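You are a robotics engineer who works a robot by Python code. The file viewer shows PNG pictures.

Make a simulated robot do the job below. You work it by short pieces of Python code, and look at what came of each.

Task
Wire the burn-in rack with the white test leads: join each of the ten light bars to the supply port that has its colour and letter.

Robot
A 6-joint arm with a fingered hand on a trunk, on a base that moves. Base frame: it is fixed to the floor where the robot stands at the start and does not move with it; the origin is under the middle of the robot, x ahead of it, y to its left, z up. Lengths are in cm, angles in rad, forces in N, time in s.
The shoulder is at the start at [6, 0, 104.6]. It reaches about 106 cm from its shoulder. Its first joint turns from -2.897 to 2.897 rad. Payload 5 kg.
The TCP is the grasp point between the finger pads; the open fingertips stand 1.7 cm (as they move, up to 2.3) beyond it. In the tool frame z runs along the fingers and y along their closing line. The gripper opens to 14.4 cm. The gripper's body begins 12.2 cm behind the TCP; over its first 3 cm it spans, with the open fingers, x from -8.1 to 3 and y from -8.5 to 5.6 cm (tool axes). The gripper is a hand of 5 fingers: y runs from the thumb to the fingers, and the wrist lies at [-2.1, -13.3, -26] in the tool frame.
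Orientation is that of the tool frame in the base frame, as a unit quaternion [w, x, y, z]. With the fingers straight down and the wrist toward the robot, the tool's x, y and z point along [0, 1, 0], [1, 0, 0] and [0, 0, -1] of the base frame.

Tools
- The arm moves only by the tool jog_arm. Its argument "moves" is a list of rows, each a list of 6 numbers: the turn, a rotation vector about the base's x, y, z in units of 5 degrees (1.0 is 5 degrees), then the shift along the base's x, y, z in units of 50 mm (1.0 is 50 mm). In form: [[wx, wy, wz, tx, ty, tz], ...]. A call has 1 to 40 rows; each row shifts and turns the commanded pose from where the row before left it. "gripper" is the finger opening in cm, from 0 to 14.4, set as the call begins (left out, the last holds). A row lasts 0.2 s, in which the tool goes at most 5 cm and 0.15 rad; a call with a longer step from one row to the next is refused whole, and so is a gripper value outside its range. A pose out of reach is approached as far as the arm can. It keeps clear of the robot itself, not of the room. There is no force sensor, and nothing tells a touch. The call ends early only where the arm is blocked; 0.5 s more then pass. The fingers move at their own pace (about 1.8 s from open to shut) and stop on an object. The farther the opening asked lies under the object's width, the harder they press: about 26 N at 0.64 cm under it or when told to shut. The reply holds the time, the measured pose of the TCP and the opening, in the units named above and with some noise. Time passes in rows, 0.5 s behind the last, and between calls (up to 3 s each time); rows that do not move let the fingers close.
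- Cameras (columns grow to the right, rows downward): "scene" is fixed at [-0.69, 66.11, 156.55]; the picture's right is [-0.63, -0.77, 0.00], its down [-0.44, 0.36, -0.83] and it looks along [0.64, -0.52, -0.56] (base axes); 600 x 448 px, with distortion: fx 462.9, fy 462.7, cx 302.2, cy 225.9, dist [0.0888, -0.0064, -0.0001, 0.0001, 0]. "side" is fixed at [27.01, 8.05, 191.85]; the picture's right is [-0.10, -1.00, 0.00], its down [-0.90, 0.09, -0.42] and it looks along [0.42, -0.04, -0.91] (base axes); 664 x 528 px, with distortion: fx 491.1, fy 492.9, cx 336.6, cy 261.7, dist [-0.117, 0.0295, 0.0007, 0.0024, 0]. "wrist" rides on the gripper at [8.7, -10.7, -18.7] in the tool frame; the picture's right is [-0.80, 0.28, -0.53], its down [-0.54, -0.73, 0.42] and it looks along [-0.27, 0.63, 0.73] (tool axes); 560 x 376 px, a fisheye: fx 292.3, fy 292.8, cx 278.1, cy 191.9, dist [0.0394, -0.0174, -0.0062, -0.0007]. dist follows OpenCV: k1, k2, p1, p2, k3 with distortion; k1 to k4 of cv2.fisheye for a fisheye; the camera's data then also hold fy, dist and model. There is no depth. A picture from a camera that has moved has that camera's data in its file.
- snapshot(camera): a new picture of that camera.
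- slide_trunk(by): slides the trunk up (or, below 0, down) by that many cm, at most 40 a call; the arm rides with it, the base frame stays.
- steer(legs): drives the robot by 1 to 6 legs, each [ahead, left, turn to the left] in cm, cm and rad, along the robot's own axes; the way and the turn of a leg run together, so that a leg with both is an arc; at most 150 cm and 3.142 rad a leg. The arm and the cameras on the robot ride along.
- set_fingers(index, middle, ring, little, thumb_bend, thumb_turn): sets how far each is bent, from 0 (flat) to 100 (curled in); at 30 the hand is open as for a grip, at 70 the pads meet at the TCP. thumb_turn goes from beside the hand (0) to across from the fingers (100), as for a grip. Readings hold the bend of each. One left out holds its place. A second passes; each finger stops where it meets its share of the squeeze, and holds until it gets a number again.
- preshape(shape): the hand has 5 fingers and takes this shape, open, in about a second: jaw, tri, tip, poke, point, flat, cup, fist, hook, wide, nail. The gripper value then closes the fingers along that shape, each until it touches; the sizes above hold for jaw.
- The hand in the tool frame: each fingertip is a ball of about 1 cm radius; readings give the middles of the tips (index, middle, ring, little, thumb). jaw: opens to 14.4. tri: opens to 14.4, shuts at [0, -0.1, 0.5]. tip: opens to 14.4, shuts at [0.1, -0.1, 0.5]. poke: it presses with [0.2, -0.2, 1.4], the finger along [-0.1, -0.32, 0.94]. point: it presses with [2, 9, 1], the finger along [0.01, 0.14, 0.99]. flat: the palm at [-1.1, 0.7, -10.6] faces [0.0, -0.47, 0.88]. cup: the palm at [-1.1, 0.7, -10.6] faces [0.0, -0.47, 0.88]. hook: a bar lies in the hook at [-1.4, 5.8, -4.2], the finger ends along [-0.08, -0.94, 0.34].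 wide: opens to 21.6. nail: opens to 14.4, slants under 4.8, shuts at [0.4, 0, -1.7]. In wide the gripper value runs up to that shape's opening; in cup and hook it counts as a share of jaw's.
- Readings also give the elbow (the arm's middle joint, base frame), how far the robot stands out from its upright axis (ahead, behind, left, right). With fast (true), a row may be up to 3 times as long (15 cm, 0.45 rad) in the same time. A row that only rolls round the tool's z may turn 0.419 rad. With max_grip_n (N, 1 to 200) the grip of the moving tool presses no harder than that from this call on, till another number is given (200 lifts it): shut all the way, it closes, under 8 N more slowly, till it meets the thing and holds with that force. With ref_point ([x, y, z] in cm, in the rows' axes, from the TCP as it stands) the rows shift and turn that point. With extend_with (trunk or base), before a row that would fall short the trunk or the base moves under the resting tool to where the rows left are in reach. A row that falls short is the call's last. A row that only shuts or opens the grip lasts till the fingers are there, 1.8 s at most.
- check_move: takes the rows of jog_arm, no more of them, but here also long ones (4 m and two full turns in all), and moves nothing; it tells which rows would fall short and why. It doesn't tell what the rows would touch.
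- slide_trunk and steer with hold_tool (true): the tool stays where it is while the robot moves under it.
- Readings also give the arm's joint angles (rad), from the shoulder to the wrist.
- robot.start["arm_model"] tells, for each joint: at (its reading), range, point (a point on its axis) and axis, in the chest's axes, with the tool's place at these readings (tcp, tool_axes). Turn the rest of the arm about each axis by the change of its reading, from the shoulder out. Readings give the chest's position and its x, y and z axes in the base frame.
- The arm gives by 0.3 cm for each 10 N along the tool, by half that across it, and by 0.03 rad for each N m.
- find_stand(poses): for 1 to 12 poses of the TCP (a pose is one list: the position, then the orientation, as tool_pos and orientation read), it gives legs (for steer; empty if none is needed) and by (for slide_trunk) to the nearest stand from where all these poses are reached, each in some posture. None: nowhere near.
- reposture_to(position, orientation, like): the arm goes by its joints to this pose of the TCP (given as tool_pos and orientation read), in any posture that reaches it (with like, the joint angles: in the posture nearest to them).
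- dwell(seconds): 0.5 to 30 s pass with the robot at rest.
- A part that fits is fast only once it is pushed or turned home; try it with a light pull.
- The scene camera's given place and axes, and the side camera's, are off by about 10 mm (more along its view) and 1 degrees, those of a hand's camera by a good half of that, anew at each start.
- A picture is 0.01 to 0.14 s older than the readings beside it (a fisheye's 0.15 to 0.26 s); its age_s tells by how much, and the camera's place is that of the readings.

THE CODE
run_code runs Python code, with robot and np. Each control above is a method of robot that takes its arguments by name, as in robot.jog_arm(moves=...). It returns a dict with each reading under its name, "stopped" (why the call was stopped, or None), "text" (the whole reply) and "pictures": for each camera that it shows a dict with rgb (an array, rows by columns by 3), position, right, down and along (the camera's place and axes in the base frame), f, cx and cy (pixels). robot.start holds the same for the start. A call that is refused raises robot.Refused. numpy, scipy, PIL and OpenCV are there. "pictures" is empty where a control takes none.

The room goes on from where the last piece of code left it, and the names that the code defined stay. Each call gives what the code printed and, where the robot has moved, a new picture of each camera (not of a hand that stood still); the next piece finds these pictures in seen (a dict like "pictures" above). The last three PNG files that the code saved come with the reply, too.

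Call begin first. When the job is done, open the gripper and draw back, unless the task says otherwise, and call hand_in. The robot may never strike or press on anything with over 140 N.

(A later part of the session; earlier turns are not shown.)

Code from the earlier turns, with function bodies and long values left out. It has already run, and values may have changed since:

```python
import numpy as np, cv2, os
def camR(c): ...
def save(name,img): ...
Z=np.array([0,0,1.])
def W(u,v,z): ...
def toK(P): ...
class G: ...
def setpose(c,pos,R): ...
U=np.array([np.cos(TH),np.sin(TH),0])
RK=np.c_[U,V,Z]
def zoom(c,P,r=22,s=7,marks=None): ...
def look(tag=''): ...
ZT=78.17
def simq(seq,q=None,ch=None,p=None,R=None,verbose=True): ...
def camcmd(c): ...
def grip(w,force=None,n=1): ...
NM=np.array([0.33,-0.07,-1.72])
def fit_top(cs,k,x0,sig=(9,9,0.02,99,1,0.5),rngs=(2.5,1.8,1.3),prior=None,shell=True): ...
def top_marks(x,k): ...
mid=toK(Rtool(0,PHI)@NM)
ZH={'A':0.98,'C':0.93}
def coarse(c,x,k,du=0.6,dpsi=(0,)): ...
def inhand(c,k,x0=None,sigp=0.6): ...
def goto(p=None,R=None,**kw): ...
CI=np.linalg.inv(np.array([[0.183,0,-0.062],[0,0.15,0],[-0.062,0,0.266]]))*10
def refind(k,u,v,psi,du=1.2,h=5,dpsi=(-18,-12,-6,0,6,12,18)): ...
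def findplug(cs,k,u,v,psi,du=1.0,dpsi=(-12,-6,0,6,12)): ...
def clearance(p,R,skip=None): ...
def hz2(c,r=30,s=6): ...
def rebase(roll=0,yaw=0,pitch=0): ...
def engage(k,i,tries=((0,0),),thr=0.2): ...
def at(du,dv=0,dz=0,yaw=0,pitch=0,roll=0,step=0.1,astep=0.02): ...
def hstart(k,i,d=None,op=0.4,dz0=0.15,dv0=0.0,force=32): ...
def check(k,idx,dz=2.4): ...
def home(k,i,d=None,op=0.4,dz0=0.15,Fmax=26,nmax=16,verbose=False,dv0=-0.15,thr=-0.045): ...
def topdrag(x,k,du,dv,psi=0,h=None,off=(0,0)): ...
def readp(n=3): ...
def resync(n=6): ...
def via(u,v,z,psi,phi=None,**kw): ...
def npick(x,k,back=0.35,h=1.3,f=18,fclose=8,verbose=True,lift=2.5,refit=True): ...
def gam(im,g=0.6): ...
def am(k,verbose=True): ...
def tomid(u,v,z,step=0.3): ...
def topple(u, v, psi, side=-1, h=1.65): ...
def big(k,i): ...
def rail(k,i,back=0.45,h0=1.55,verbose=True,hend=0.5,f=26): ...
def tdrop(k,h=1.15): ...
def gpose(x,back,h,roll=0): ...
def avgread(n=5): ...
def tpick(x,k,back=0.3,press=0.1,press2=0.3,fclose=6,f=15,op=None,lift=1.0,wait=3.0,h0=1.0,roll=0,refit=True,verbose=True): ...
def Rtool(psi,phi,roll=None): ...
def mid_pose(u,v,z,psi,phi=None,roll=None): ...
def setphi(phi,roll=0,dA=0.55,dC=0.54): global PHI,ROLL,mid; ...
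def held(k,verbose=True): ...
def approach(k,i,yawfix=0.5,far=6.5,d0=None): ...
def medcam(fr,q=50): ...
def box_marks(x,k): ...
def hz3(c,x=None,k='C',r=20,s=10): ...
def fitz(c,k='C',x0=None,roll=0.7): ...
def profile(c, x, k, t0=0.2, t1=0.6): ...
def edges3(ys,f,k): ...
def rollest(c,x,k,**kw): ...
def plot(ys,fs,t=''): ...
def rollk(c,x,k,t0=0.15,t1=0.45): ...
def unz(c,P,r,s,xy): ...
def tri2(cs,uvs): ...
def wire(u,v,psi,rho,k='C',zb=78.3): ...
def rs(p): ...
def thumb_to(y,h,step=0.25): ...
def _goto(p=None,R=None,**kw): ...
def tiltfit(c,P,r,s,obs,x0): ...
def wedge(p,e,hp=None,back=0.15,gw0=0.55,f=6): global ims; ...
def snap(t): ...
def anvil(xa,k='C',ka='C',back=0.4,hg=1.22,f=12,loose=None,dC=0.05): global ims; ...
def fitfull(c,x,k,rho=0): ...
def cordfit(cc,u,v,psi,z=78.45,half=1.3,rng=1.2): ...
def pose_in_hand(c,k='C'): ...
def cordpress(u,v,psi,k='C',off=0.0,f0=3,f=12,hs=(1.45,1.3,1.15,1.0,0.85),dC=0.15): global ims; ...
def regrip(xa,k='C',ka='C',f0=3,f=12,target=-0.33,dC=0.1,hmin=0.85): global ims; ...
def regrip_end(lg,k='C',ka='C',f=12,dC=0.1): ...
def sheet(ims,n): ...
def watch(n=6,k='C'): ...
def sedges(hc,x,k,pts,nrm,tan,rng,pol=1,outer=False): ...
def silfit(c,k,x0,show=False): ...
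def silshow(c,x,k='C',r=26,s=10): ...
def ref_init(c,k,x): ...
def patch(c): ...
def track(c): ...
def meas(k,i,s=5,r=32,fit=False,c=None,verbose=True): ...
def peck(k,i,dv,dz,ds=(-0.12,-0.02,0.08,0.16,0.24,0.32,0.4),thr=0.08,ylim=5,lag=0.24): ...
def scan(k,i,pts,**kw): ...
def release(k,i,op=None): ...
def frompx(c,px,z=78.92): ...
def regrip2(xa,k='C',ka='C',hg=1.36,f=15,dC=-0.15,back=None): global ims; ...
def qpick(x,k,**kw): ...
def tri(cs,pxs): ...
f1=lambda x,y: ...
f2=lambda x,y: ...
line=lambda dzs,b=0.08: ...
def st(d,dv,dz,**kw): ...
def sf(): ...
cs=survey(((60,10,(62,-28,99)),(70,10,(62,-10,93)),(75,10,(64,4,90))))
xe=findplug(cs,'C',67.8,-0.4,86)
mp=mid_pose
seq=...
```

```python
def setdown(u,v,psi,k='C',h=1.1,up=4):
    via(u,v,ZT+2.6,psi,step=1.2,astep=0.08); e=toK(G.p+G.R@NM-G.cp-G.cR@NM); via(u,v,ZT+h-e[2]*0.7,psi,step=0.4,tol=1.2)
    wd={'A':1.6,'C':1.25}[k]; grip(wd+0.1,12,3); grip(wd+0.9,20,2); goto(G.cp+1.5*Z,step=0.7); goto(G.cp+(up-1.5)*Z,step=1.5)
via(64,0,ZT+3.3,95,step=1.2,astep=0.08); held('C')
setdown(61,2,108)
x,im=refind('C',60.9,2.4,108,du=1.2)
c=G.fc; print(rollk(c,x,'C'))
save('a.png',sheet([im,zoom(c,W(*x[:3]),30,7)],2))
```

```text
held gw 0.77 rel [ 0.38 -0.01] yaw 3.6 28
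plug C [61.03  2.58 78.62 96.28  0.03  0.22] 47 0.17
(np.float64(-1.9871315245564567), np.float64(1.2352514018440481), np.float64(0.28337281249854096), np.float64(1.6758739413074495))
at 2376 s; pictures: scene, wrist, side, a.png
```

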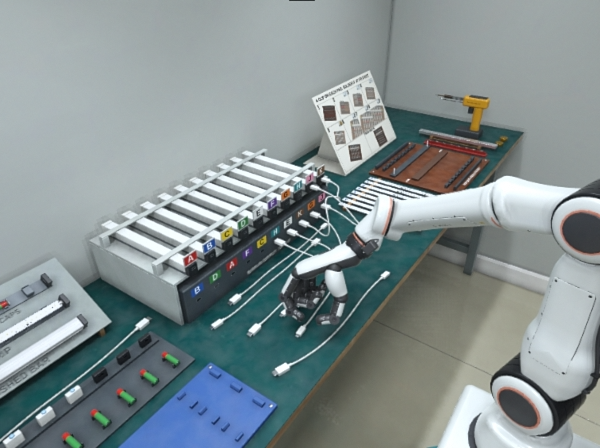

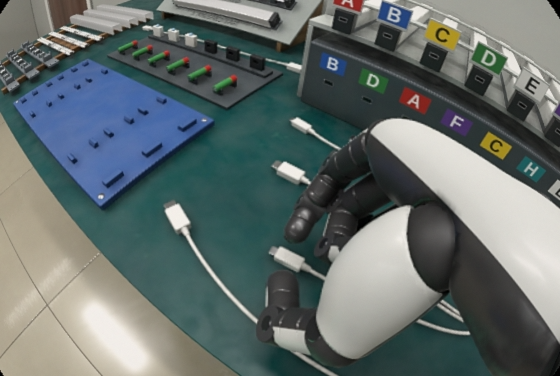

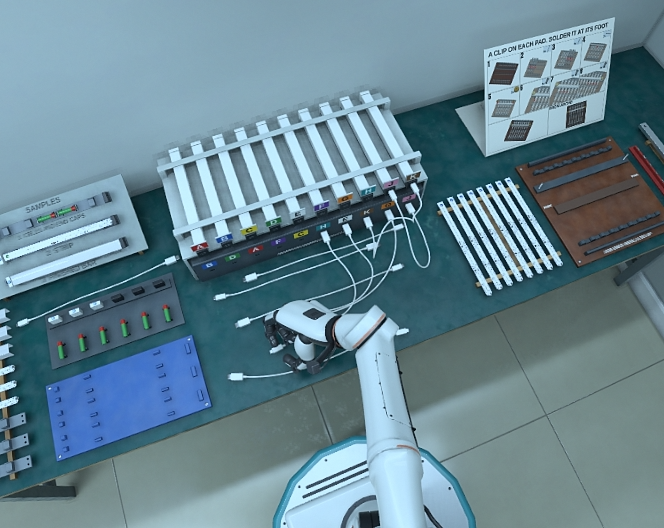

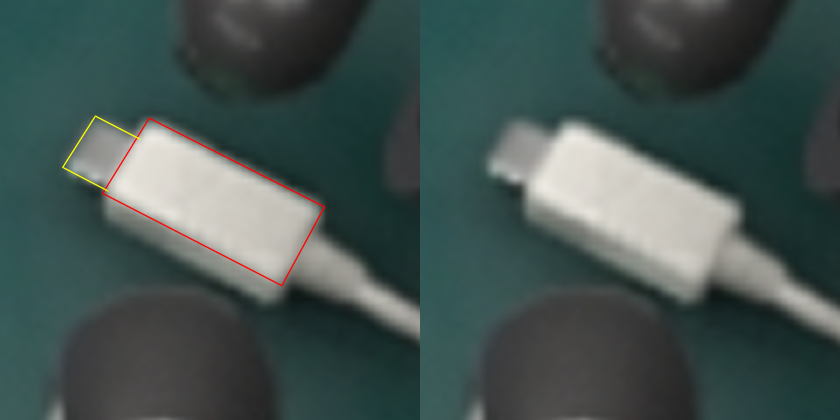

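```python
def revpick(x,k,back=-0.1,press=0.1,f=11,lift=2.0):
    wd={'A':1.6,'C':1.25}[k]; es=[]; ZH[k]=mid[2]-{'A':0.55,'C':0.54}[k]; G.ref=None
    def E(): es.append(toK(G.p+G.R@NM-G.cp-G.cR@NM)); return np.mean(es[-4:],0)
    def rv(x): y=x.copy(); y[3]=x[3]+180 if x[3]<0 else x[3]-180; return y
    y=rv(x); via(y[0],y[1],ZT+4.1,y[3],grip=wd+0.8,force=20); E()
    goto(*gpose(y,back,2.4),step=1.5); E(); goto(*gpose(y,back,1.7),step=0.7); e=E(); robot.dwell(seconds=0.5)
    c=look(); cc=camcmd(c); cc=setpose(c,cc['position']+RK@e,camR(cc)); w=coarse(cc,x,k,0.7,(-8,-4,0,4,8)); w,n,mad=fit_top([cc],k,w,sig=(9,9,0.02,99,0.5,0.5),shell=False)
    print('e',e.round(2),'refit',(w-x).round(2),n,mad); ims=[zoom(cc,W(*w[:3]),30,6,top_marks(w,k))]
    if n>15 and mad<0.6: y=rv(np.r_[w[:4],0,0])
    P,R=gpose(y,back,1.0-press); goto(P-RK@e,R,step=0.3,grip=wd+0.4,tol=1.2)
    grip(0,6,5); grip(0,f,2); goto(G.cp+(press+0.3)*Z,step=0.2,tol=1.2); goto(G.cp+(lift-0.3)*Z,step=0.6); c=look(); print('gw',c['gw']); return ims+[hz2(c)]
via(63,1,87,96,step=2); via(64,1,88,-20,step=2); via(61.5,2.5,85,-84,step=2)
ims=revpick(x,'C'); save('a.png',sheet(ims,2))
```

```text
e [0.02 0.16 0.06] refit [ 0.17  0.02 -0.   -0.31  0.   -0.13] 37 0.16
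gw 0.77
at 2392 s; pictures: scene, wrist, side, a.png
```

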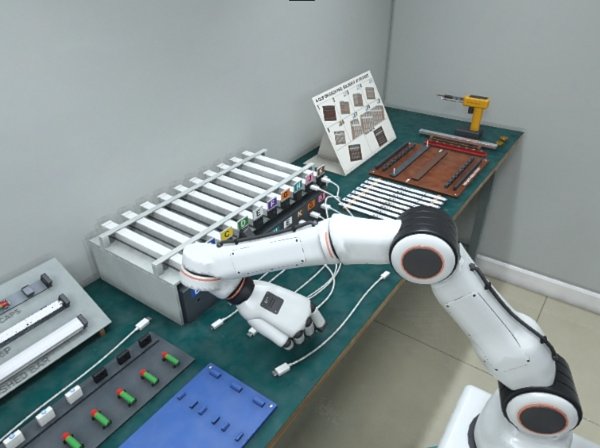

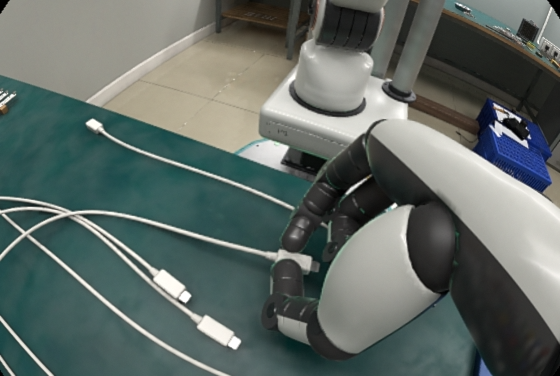

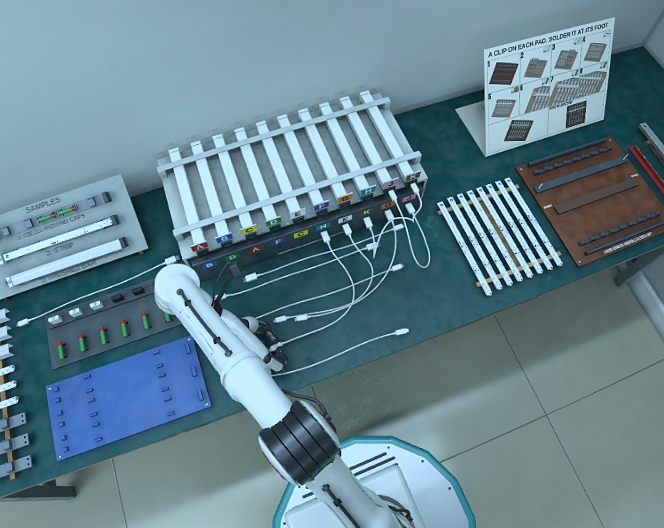

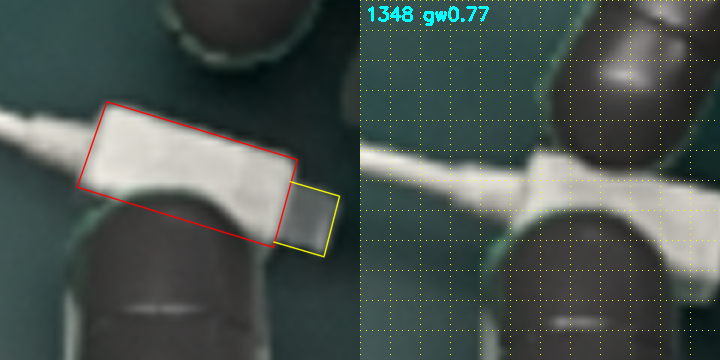

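```python
path=[(58,-3,81.5,-50),(57,-12,81.5,-15),(59,-22,81.5,10),(60,-31,81.5,40),(61,-38,81.3,65),(61,-40,81,84)]
ok=simq([mp(*p) for p in path]); print(ok)
if ok:
    for p in path:
        via(*p,step=1.2,astep=0.08); print(G.last['grip_width'],end=' ')
        if G.last['grip_width']<0.3: break
    save('a.png',hz2(look()))
```

```text
[58.278 -3.44  79.826] [-0.403  0.221  0.     1.881 -1.206  1.989  2.52 ] E 0.00 marg 0.43 q6min 1.99 wrist [ 59.429  15.88  101.797]
[ 57.48  -12.201  79.826] [-0.237 -0.191  0.     2.343 -1.271  1.357  2.328] E 0.00 marg 0.22 q6min 1.36 wrist [ 47.341   4.285 101.797]
[ 59.52  -21.979  79.826] [ 0.264 -0.322  0.     2.456 -1.104  0.592  1.908] E 0.00 marg 0.11 q6min 0.59 wrist [ 43.364 -11.323 101.797]
[ 60.44  -30.722  79.826] [ 0.79  -0.11   0.     2.266  0.807  0.463 -0.606] E 0.00 marg 0.11 q6min 0.24 wrist [ 41.12  -29.571 101.797]
[ 61.282 -37.562  79.626] [ 0.982  0.235  0.     1.87   0.692  1.014 -1.216] E 0.00 marg 0.36 q6min 0.58 wrist [ 43.285 -44.684 101.597]
[ 61.124 -39.494  79.326] [ 1.011  0.443  0.     1.585  0.482  1.378 -1.492] E 0.00 marg 0.76 q6min 1.10 wrist [ 46.427 -52.087 101.297]
True
0.66 0.72 0.62 0.45 0.37 0.44
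at 2406 s; pictures: scene, wrist, side, a.png
```

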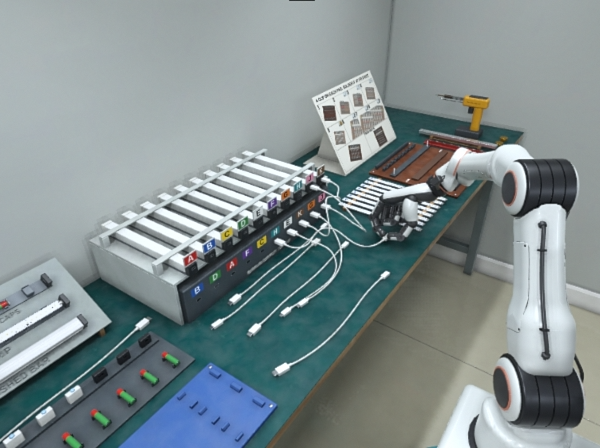

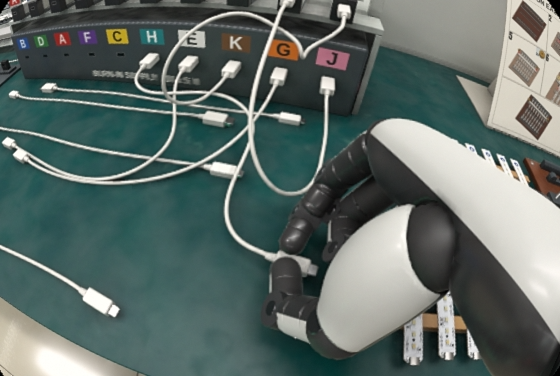

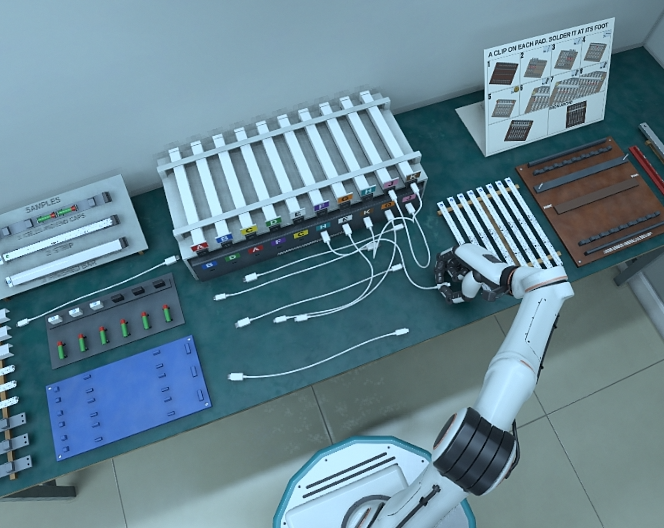

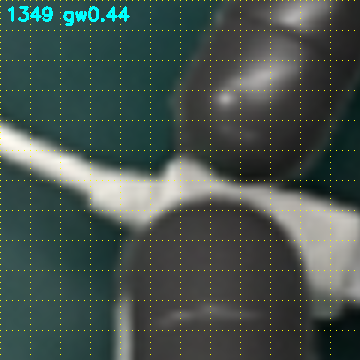

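```python
setdown(59.5,-36.5,82)
via(61,-35,87,82,step=2); via(63,-34,87,20,step=2); via(62,-34,86,-45,step=2)
x,im=refind('C',59.5,-36.6,-98,du=1.3,dpsi=(-24,-16,-8,0,8,16,24))
c=G.fc; print(rollk(c,x,'C'))
save('a.png',sheet([im,zoom(c,W(*x[:3]),30,7)],2))
```

```text
plug C [  59.45  -36.88   78.62 -109.15   -0.04    0.07] 45 0.15
(np.float64(-2.0858531431280163), np.float64(1.2260304462982048), np.float64(0.27425804723251257), np.float64(1.6692116739436371))
at 2423 s; pictures: scene, wrist, side, a.png
```

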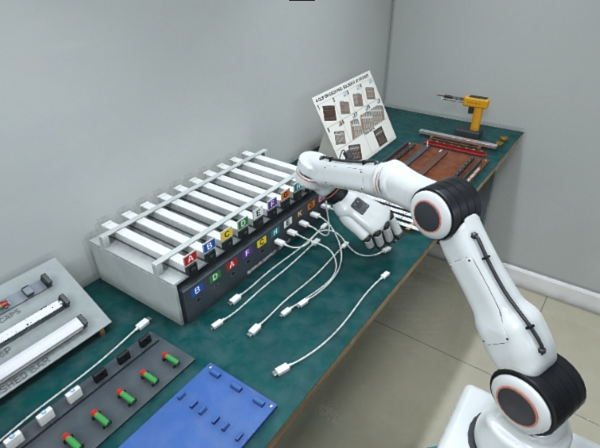

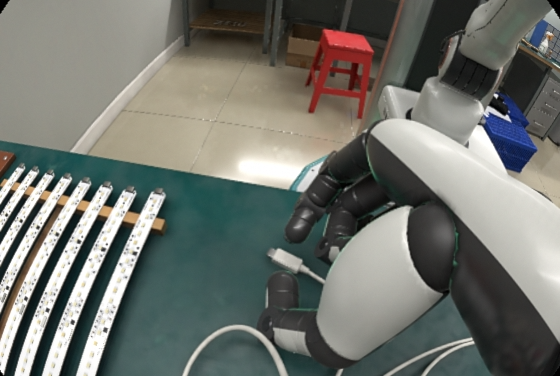

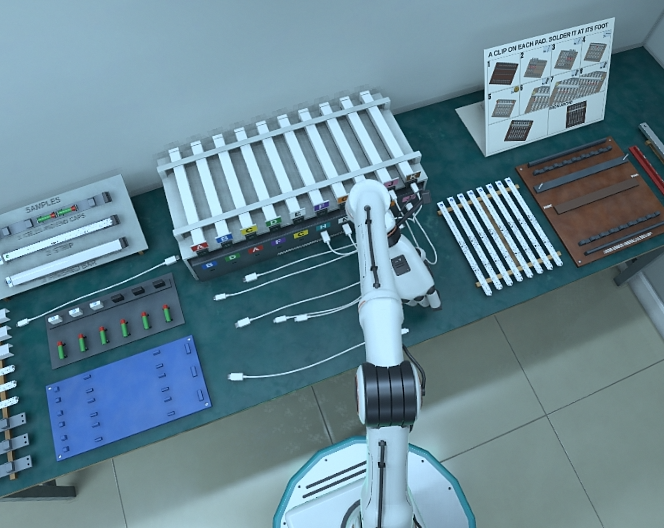

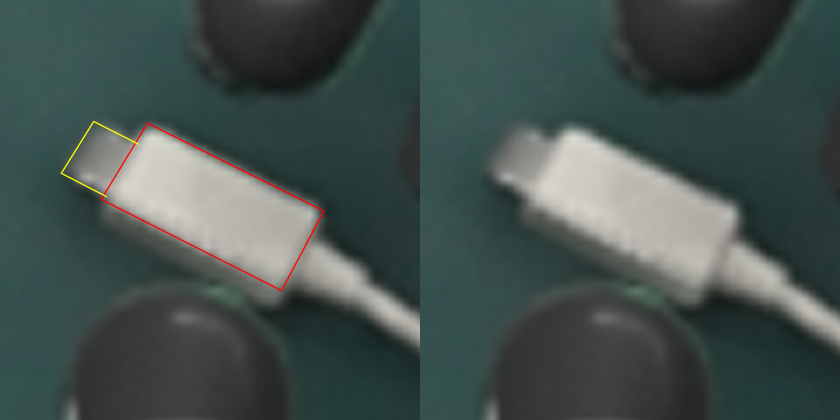

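```python
print(simq([gpose(x,0.35,4.1),gpose(x,0.35,1.0)]))
c=qpick(x,'C',back=0.35,lift=2.2)
xa=findplug(cs,'C',54.3,-26.3,-98)
via(56,-30,ZT+3.3,-102,step=1.2,astep=0.08); c=held('C')
r=regrip2(xa,hg=1.33)
print(G.y0, ZH['C']-mid[2], G.xa)
save('b.png',hz3(look()))
```

```text
[ 59.33  -37.01   80.596] [ 0.389  0.687  0.     1.171 -1.445  2.532  2.248] E 0.00 marg 0.33 q6min 2.46 wrist [ 76.506 -28.091 102.567]
[ 59.33  -37.01   77.496] [ 0.389  0.71   0.     1.21  -1.349  2.417  2.362] E 0.00 marg 0.39 q6min 2.42 wrist [ 76.506 -28.091  99.467]
True
e [ 0.05 -0.05  0.01] refit [ 0.01  0.06 -0.   -0.18 -0.02  0.25] 41 0.28
  held gw 0.78 rel [0.33 0.05] yaw 1.2 23
plug C [ 54.45 -26.13  78.62 -98.     0.08   0.01] 42 0.14
  held gw 0.69 rel [0.33 0.06] yaw 0.8 21
  held gw 0.69 rel [0.33 0.17] yaw 0.9 21
anvil refit [ 0.03 -0.25 -0.    0.38  0.03  0.47] 48 0.24 e [ 0.08 -0.15  0.11]
 pressed gw 0.82 h 1.82 rel [ 0.37 -0.05 -0.54] yaw 0.7 25
 dropped at 1.35 1.28 1.49
 shut gw 0.99 h 1.53 rel [ 0.36 -0.18 -0.54] yaw 1.6 25
 lift gw 0.83 h 3.15 rel [0.39 0.24 0.08] yaw 1.9 27
anvil after [ 0.22  0.08 -0.01  0.18 -0.03  0.55] 45 0.3
 firm gw 0.74 h 3.14 rel [0.39 0.21 0.08] yaw 3.4 20
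full [  0.4    0.22   0.08  -1.91 -10.86   0.  ] [7 2 4] [-12.58   1.2    0.16  13.51]
dC -0.08 sil [0.26 0.18 0.08 4.26 0.   0.  ]
[-0.26   0.255  1.753  4.26   0.     0.   ] 0.0791133619598936 [ 54.696 -26.298  78.61  -97.436   0.084   1.027]
at 2450 s; pictures: scene, wrist, side, b.png
```

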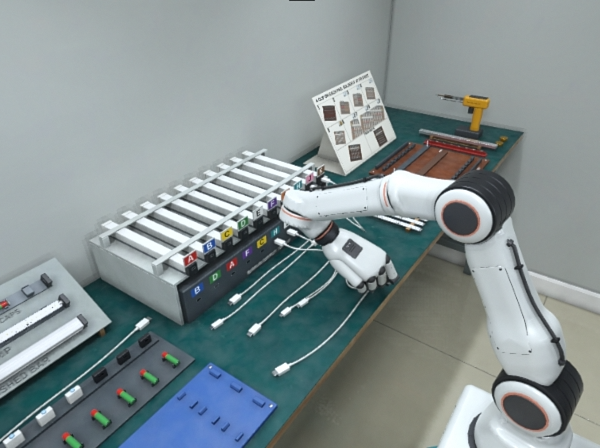

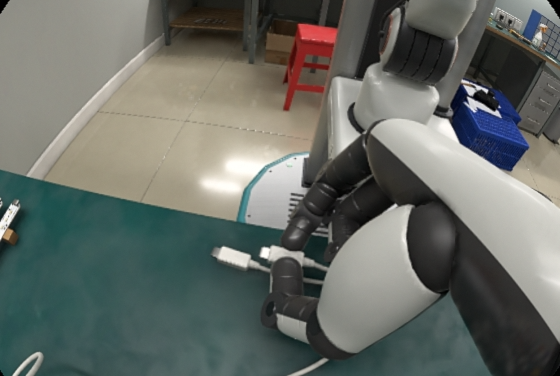

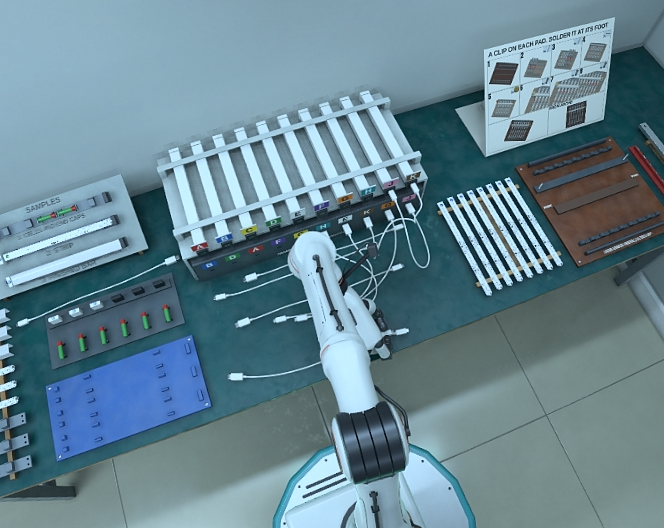

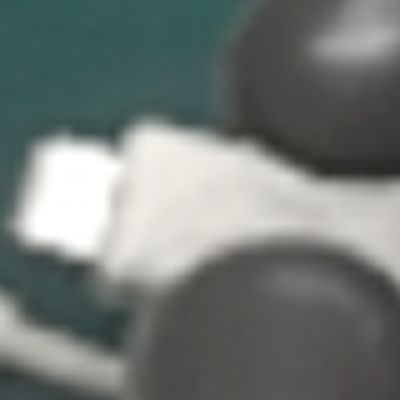

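```python
ZH['C']=mid[2]-0.54; G.xi[1]-=0.32; G.xi[2]=ZH['C']
r=regrip2(G.xa,hg=1.22)
print(G.y0, ZH['C']-mid[2], G.xa)
save('b.png',hz3(look()))
```

```text
held gw 0.68 rel [ 0.42 -0.07] yaw 1.2 17
anvil refit [-0.19 -0.1  -0.   -0.06  0.03  0.38] 48 0.2 e [-0.04 -0.01  0.14]
 pressed gw 0.93 h 1.75 rel [ 0.34 -0.11 -0.54] yaw 3.8 21
 dropped at 1.7 1.74 1.17
 shut gw 0.83 h 1.17 rel [ 0.55 -0.38 -0.54] yaw 12.1 30
 lift gw 0.83 h 3.05 rel [0.48 0.03 0.3 ] yaw 11.6 28
anvil after [ 0.18  0.14 -0.01 -0.21 -0.1   0.46] 48 0.22
 firm gw 0.80 h 3.03 rel [ 0.48 -0.02  0.3 ] yaw 9.3 30
full [ 0.46 -0.08  0.3  10.22 -6.56  0.03] [8 9 6] [-53.66   1.53  -0.35   9.27]
dC -0.3 sil [0.46 0.01 0.3  9.16 0.   0.  ]
[-0.055  0.078  1.978  9.16   0.     0.   ] 0.3040318152807724 [ 54.688 -26.26   78.601 -97.705   0.021   1.873]
at 2466 s; pictures: scene, wrist, side, b.png
```

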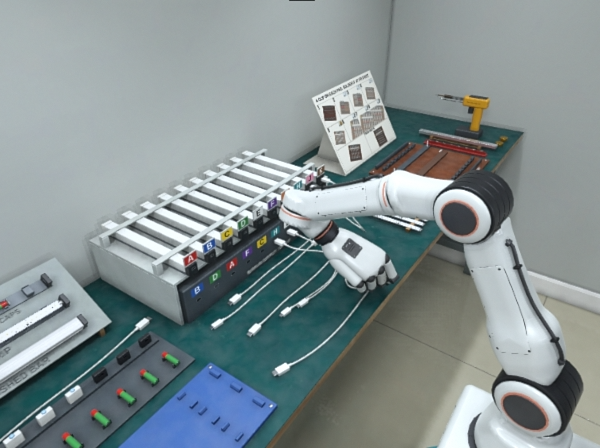

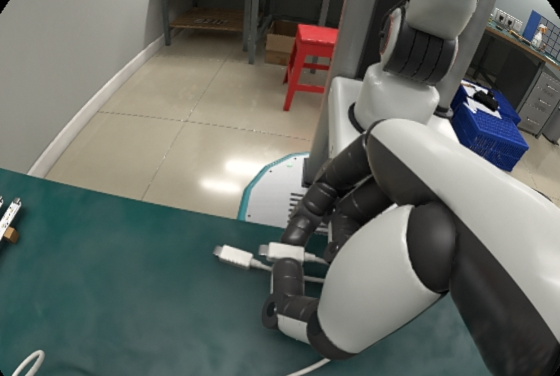

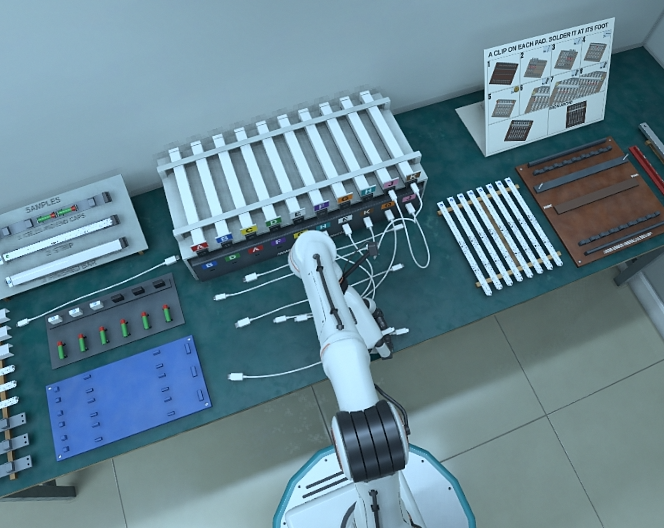

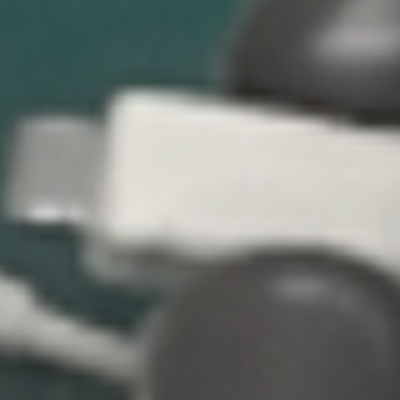

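```python
ims=[hz3(look())]
for P in [(56,-26,85,-72),(59,-28,90,-42),(65,-29,95.5,-15),(77.6,-29.1,96.5,-7),(77.8,-29.1,92.3,-7)]:
    via(*P,step=1.3,astep=0.1); robot.dwell(seconds=0.5); c=held('C'); ims.append(hz3(c))
save('a.png',sheet(ims,3))
```

```text
held gw 0.80 rel [ 0.48 -0.1 ] yaw 11.6 29
  held gw 0.80 rel [0.48 0.03] yaw 8.2 26
  held gw 0.80 rel [ 0.48 -0.12] yaw 11.0 26
  held gw 0.81 rel [ 0.48 -0.09] yaw 9.2 28
  held gw 0.74 rel [ 0.42 -0.05] yaw 10.3 26
at 2477 s; pictures: scene, wrist, side, a.png
```

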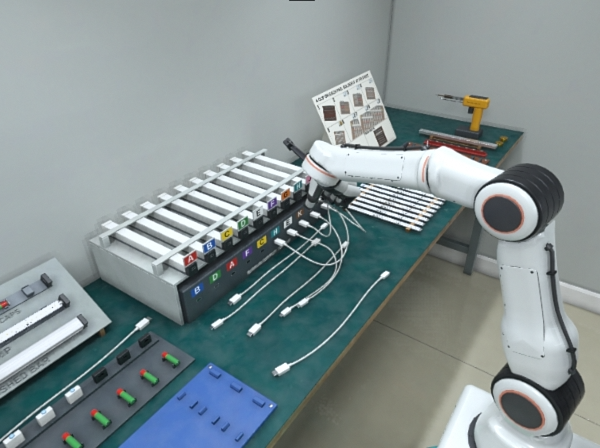

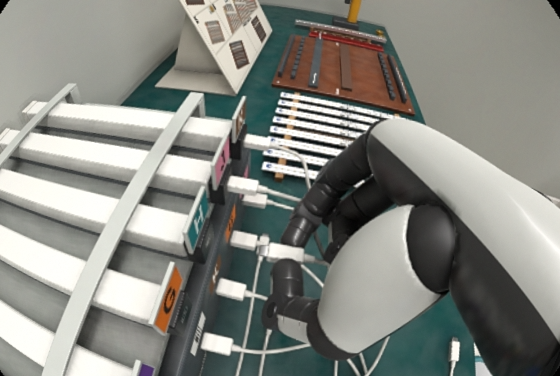

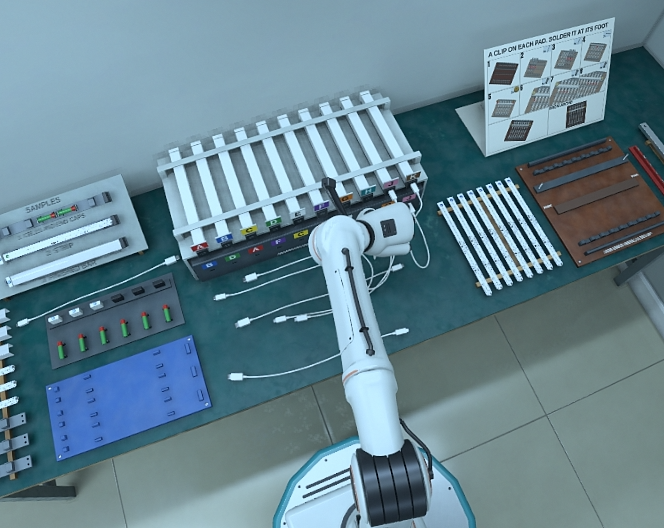

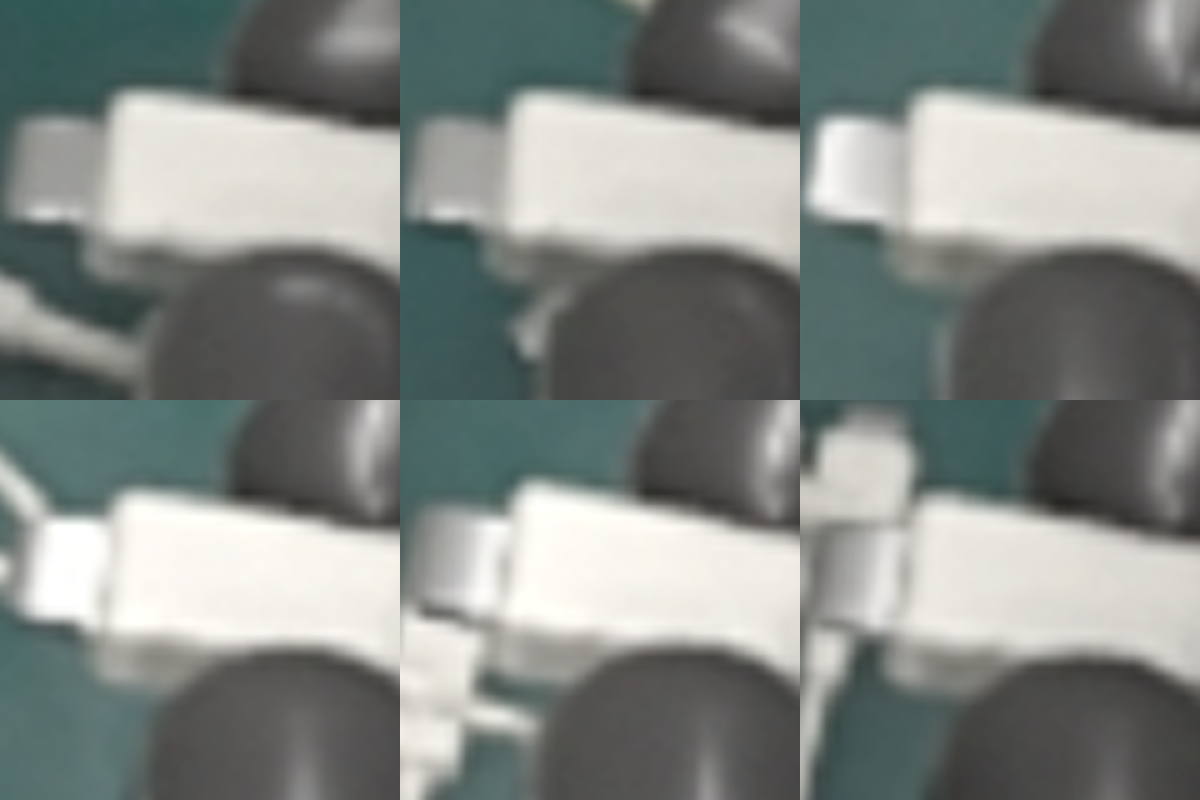

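```python
G.cur=('C',7)
im=approach('C',7,yawfix=1.3,far=3.6)
print('clear full',clearance(G.p0+0.6*U,G.R0), 'with psi-4', clearance(*mid_pose(84-1.55,-29.1,92.0,-4)))
c=look(); y=silfit(c,'C',inhand(c,'C',G.xi)[0]); print(y[1:], (y[0]-np.r_[mid,0,0,0]).round(2), G.last['fingertips'])
save('a.png',sheet(big('C',7)+[silshow(c,y[0])],3))
```

```text
inhand [ 0.44 -0.04  0.3   9.68  0.01  0.04] 26 0.42 gw 0.68
vo 141 off [-0.18  0.1  -0.02] [-0.14 -0.    0.19]
 cmd [-0.5 -0.   0. ] give [0.02 0.05 0.04] 141 | gw 0.68 [ 0.4  -0.06 10.17] 0.08 | tip [-0.71  0.15  0.01]
clear full (np.float64(0.18474123671973786), 'C8') with psi-4 (np.float64(0.30200671539055435), 'C8')
((16, 4, 9), np.float64(0.14), np.float64(-0.05)) [0.4  0.08 0.3  9.46 0.   0.  ] [[0.43, 1.24, -1.63], [-1.22, -0.31, -8.29], [-3.51, -0.57, -9.33], [-5.3, -0.73, -9.95], [0.31, -1.48, -1.84]]
at 2486 s; pictures: scene, wrist, side, a.png
```

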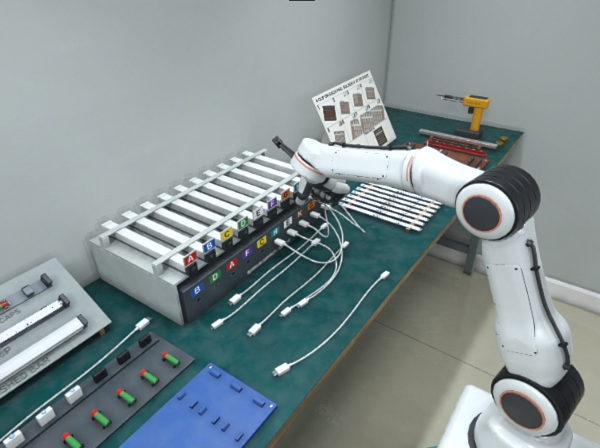

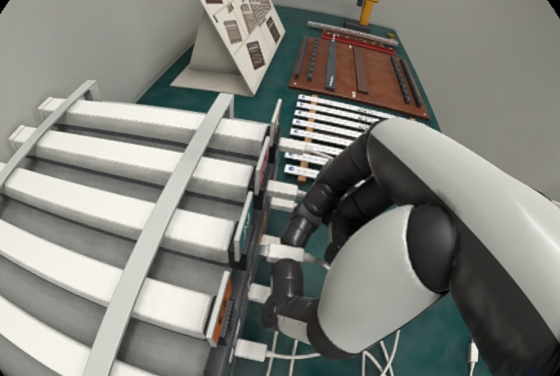

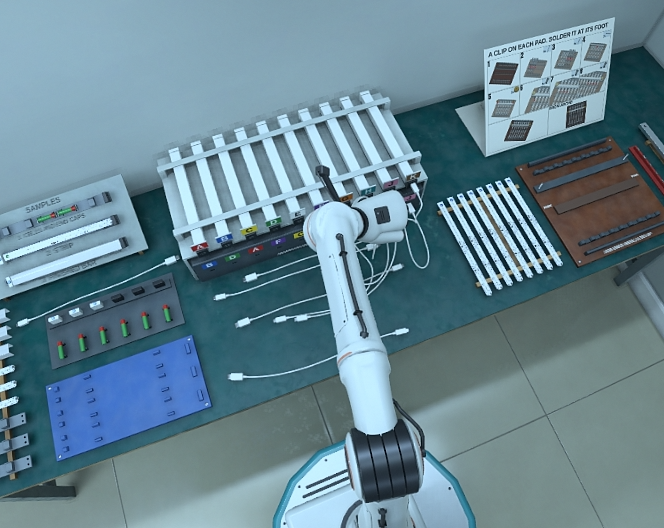

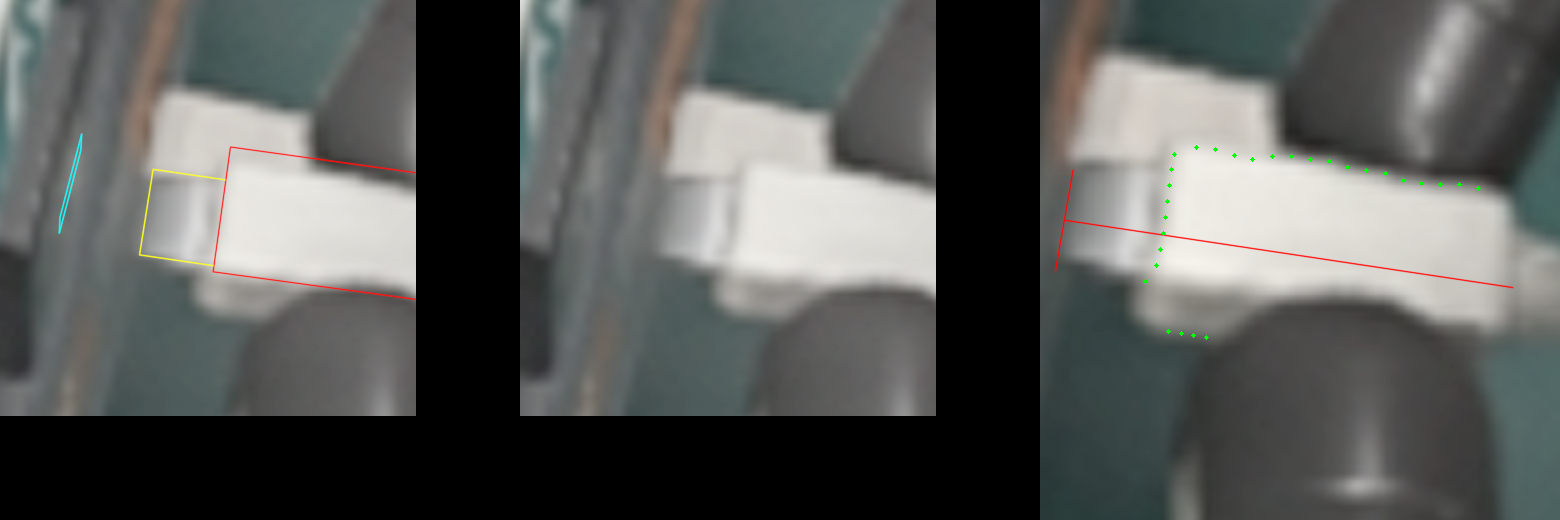

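```python
def pushC(dmax=0.58,nmax=14,Fm=17,zs=(0,0,0.08,-0.08,-0.16,0.0,0.1,0.2,0.3,0.1,-0.1,-0.2,0,0.1,0.2,0.3)):
    k,i=G.cur; grip(0,18,1); ims=[]; d,dv,dz=toK(G.cp-G.p0); y0=G.x0[3]; stuck=0; last=G.m['depth']; z0=dz
    for it in range(nmax):
        F=-CI@G.m['give']
        if G.m['depth']>=dmax-0.03 and F[0]>12: break
        d+=0.08 if F[0]<Fm-4 else 0.04 if F[0]<Fm else 0
        dv-=np.clip(F[1]/67*0.7,-0.06,0.06); dz=z0+zs[stuck%len(zs)]
        ims.append(st(d,dv,dz)); dep=G.m['depth']
        if dep>last+0.04: z0=dz if stuck>1 else z0; stuck=0; last=dep
        elif F[0]>8: stuck+=1
        if abs(G.m['x'][3]-y0)>8 or G.m['n']<10 or G.m['x'][0]-G.x0[0]<-0.4: print('grip changed'); break
    return G.m['depth'],ims
yy=y[0].copy(); yy[0]+=0.1; ref_init(c,'C',yy); meas('C',7)
ok,ims=scan('C',7,line([-0.03,0.08,-0.14,0.18]))
print(ok)
if ok:
    d,b=pushC(); ims+=b
save('a.png',sheet(ims,5))
```

```text
cmd [-0.71  0.13 -0.01] give [0.06 0.04 0.05] 141 | gw 0.68 [0.5  0.08 9.44] 0.04 | tip [-0.54  0.25  0.02]
peck 0.06 -0.03 hand [0.5  0.08 9.39] -0.12:(-0.21 0.01 -0.02 y0.0 g-0.09) -0.02:(-0.13 0.04 -0.02 y0.0 g-0.11) 0.08:(0.02 0.06 0.01 y0.2 g-0.05) 0.16:(0.02 0.09 -0.02 y0.5 g-0.12) 0.24:(0.12 0.08 -0.02 y0.4 g-0.10) 0.32:(0.12 0.09 -0.01 y0.8 g-0.16)
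True
(0.40 -0.03 0.00) depth 0.15 tip(0.15 -0.03) yaw h13.6 w7.1 pos(0.47 0.04) F [6. 1. 4.] 0.66
(0.48 -0.04 0.00) depth 0.17 tip(0.19 0.03) yaw h14.5 w8.1 pos(0.46 0.05) F [8. 0. 2.] 0.65
(0.56 -0.04 0.00) depth 0.22 tip(0.12 0.01) yaw h13.9 w7.5 pos(0.46 0.06) F [10.  4.  3.] 0.65
(0.64 -0.08 0.00) depth 0.32 tip(0.09 0.01) yaw h14.2 w7.7 pos(0.46 0.06) F [9. 4. 3.] 0.65
(0.72 -0.12 0.00) depth 0.29 tip(0.14 -0.05) yaw h16.1 w9.7 pos(0.36 0.04) F [10.  2.  5.] 0.65
(0.80 -0.14 0.00) depth 0.32 tip(0.14 -0.01) yaw h15.4 w9.0 pos(0.35 0.06) F [11.  0.  4.] 0.67
(0.88 -0.14 0.08) depth 0.37 tip(0.12 0.01) yaw h15.5 w9.1 pos(0.34 0.07) F [13.  2.  7.] 0.67
(0.92 -0.16 0.08) depth 0.34 tip(0.19 -0.00) yaw h17.6 w11.2 pos(0.32 0.06) F [15.  1.  8.] 0.67
grip changed
at 2497 s; pictures: scene, wrist, side, a.png
```

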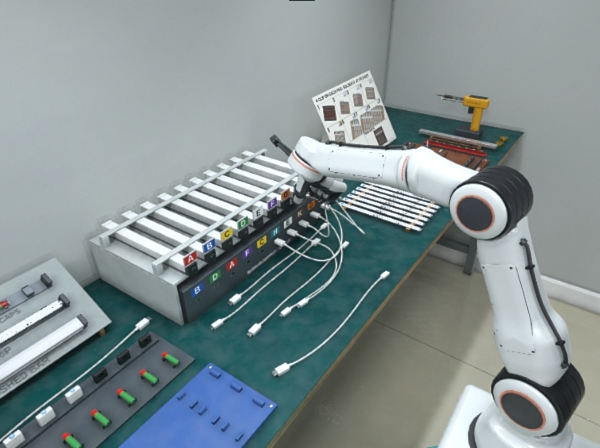

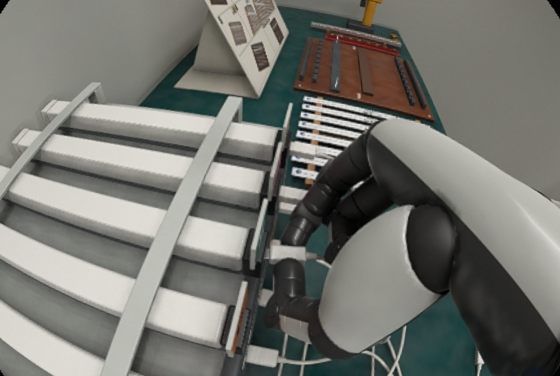

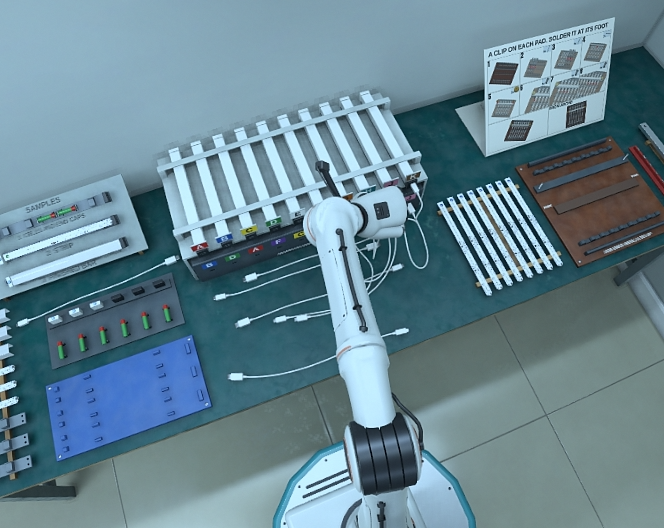

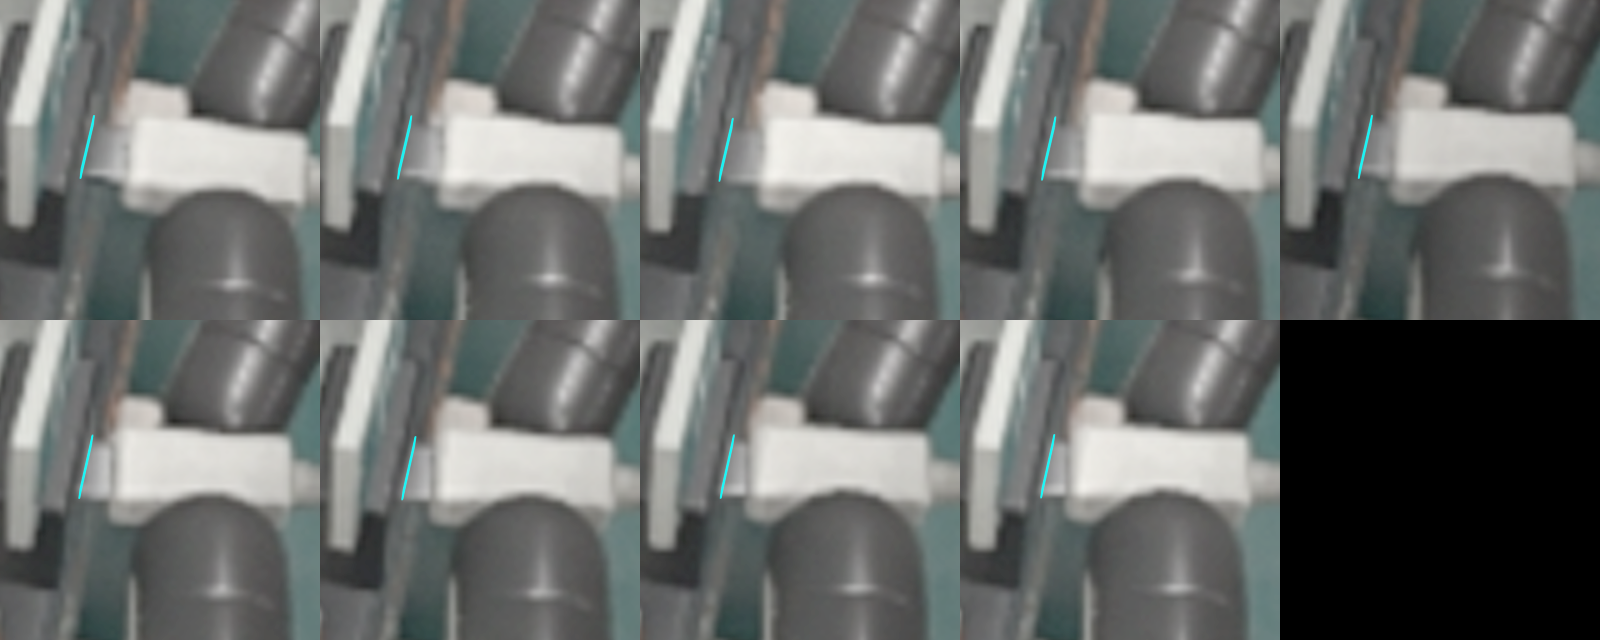

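```python
ims=[]
for d,dv,dz in [(0.86,-0.08,-0.06),(0.88,0.0,-0.14),(0.92,0.06,-0.16),(0.98,0.10,-0.16)]:
    ims.append(st(d,dv,dz))
    if abs(G.m['x'][3]-10)>10 or (-CI@G.m['give'])[0]>22: break
save('a.png',sheet(ims,4))
```

```text
(0.86 -0.08 -0.06) depth 0.31 tip(0.21 -0.02) yaw h16.8 w10.4 pos(0.31 0.04) F [12.  2.  3.] 0.67
(0.88 0.00 -0.14) depth 0.30 tip(0.19 -0.04) yaw h15.9 w9.5 pos(0.32 0.02) F [13.  6.  1.] 0.68
(0.92 0.06 -0.16) depth 0.32 tip(0.15 -0.08) yaw h14.6 w8.2 pos(0.32 0.02) F [16.  9.  2.] 0.69
(0.98 0.10 -0.16) depth 0.34 tip(0.15 -0.11) yaw h14.5 w8.0 pos(0.32 0.01) F [18. 10.  4.] 0.69
at 2499 s; pictures: scene, wrist, side, a.png
```

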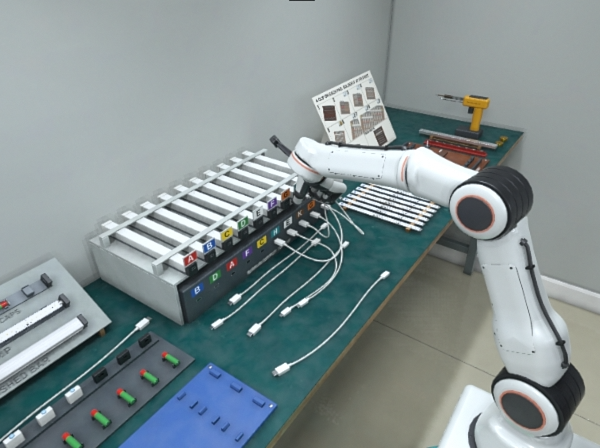

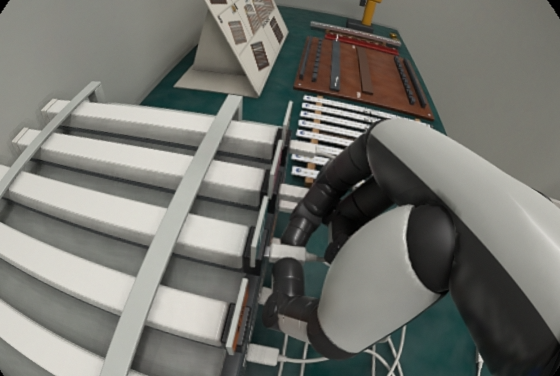

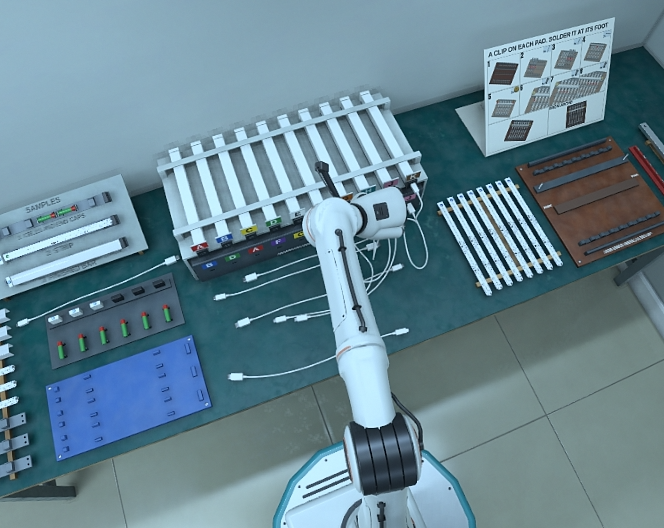

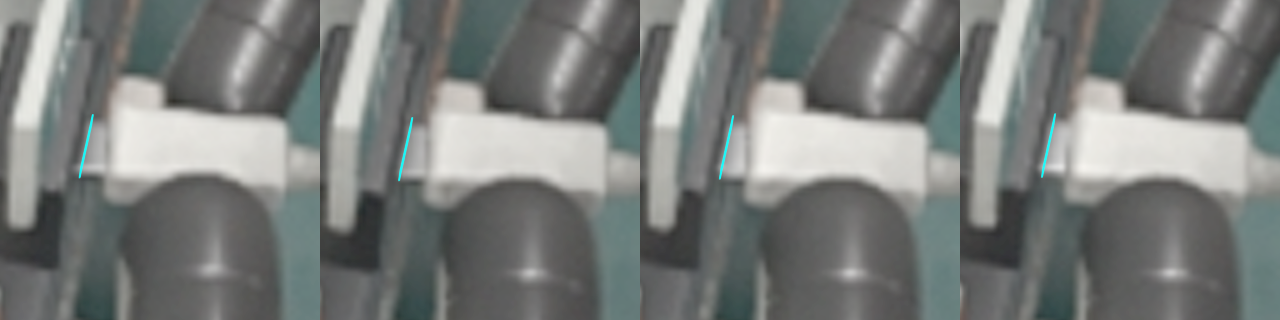

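```python
def rackclear(p,R):
    d=G.done; G.done=set(); r=clearance(p,R)[0]; G.done=d; return round(r,2)
ims=[]
for d,dv,dz,yw in [(0.88,0.02,-0.16,-2),(0.88,-0.02,-0.16,-4),(0.94,-0.04,-0.16,-5)]:
    ims.append(st(d,dv,dz,yaw=yw)); print('    clear',rackclear(G.cp+RK@G.m['give'],G.cR),clearance(G.cp+RK@G.m['give'],G.cR))
    if abs(G.m['x'][3]-10)>10 or (-CI@G.m['give'])[0]>22: break
save('a.png',sheet(ims,4))
```

```text
(0.88 0.02 -0.16) depth 0.38 tip(0.14 -0.07) yaw h13.4 w5.0 pos(0.31 0.02) F [10.  2.  0.] 0.7
    clear 0.34 (np.float64(0.24015083693392114), 'C8')
(0.88 -0.02 -0.16) depth 0.40 tip(0.06 -0.12) yaw h11.2 w1.3 pos(0.31 0.03) F [9. 0. 2.] 0.7
    clear 0.15 (np.float64(0.14705794434586617), 'rack')
(0.94 -0.04 -0.16) depth 0.52 tip(0.03 -0.02) yaw h9.9 w-1.5 pos(0.32 0.05) F [ 5. -3. -3.] 0.65
    clear -0.03 (np.float64(-0.030809151501608678), 'rack')
at 2501 s; pictures: scene, wrist, side, a.png
```

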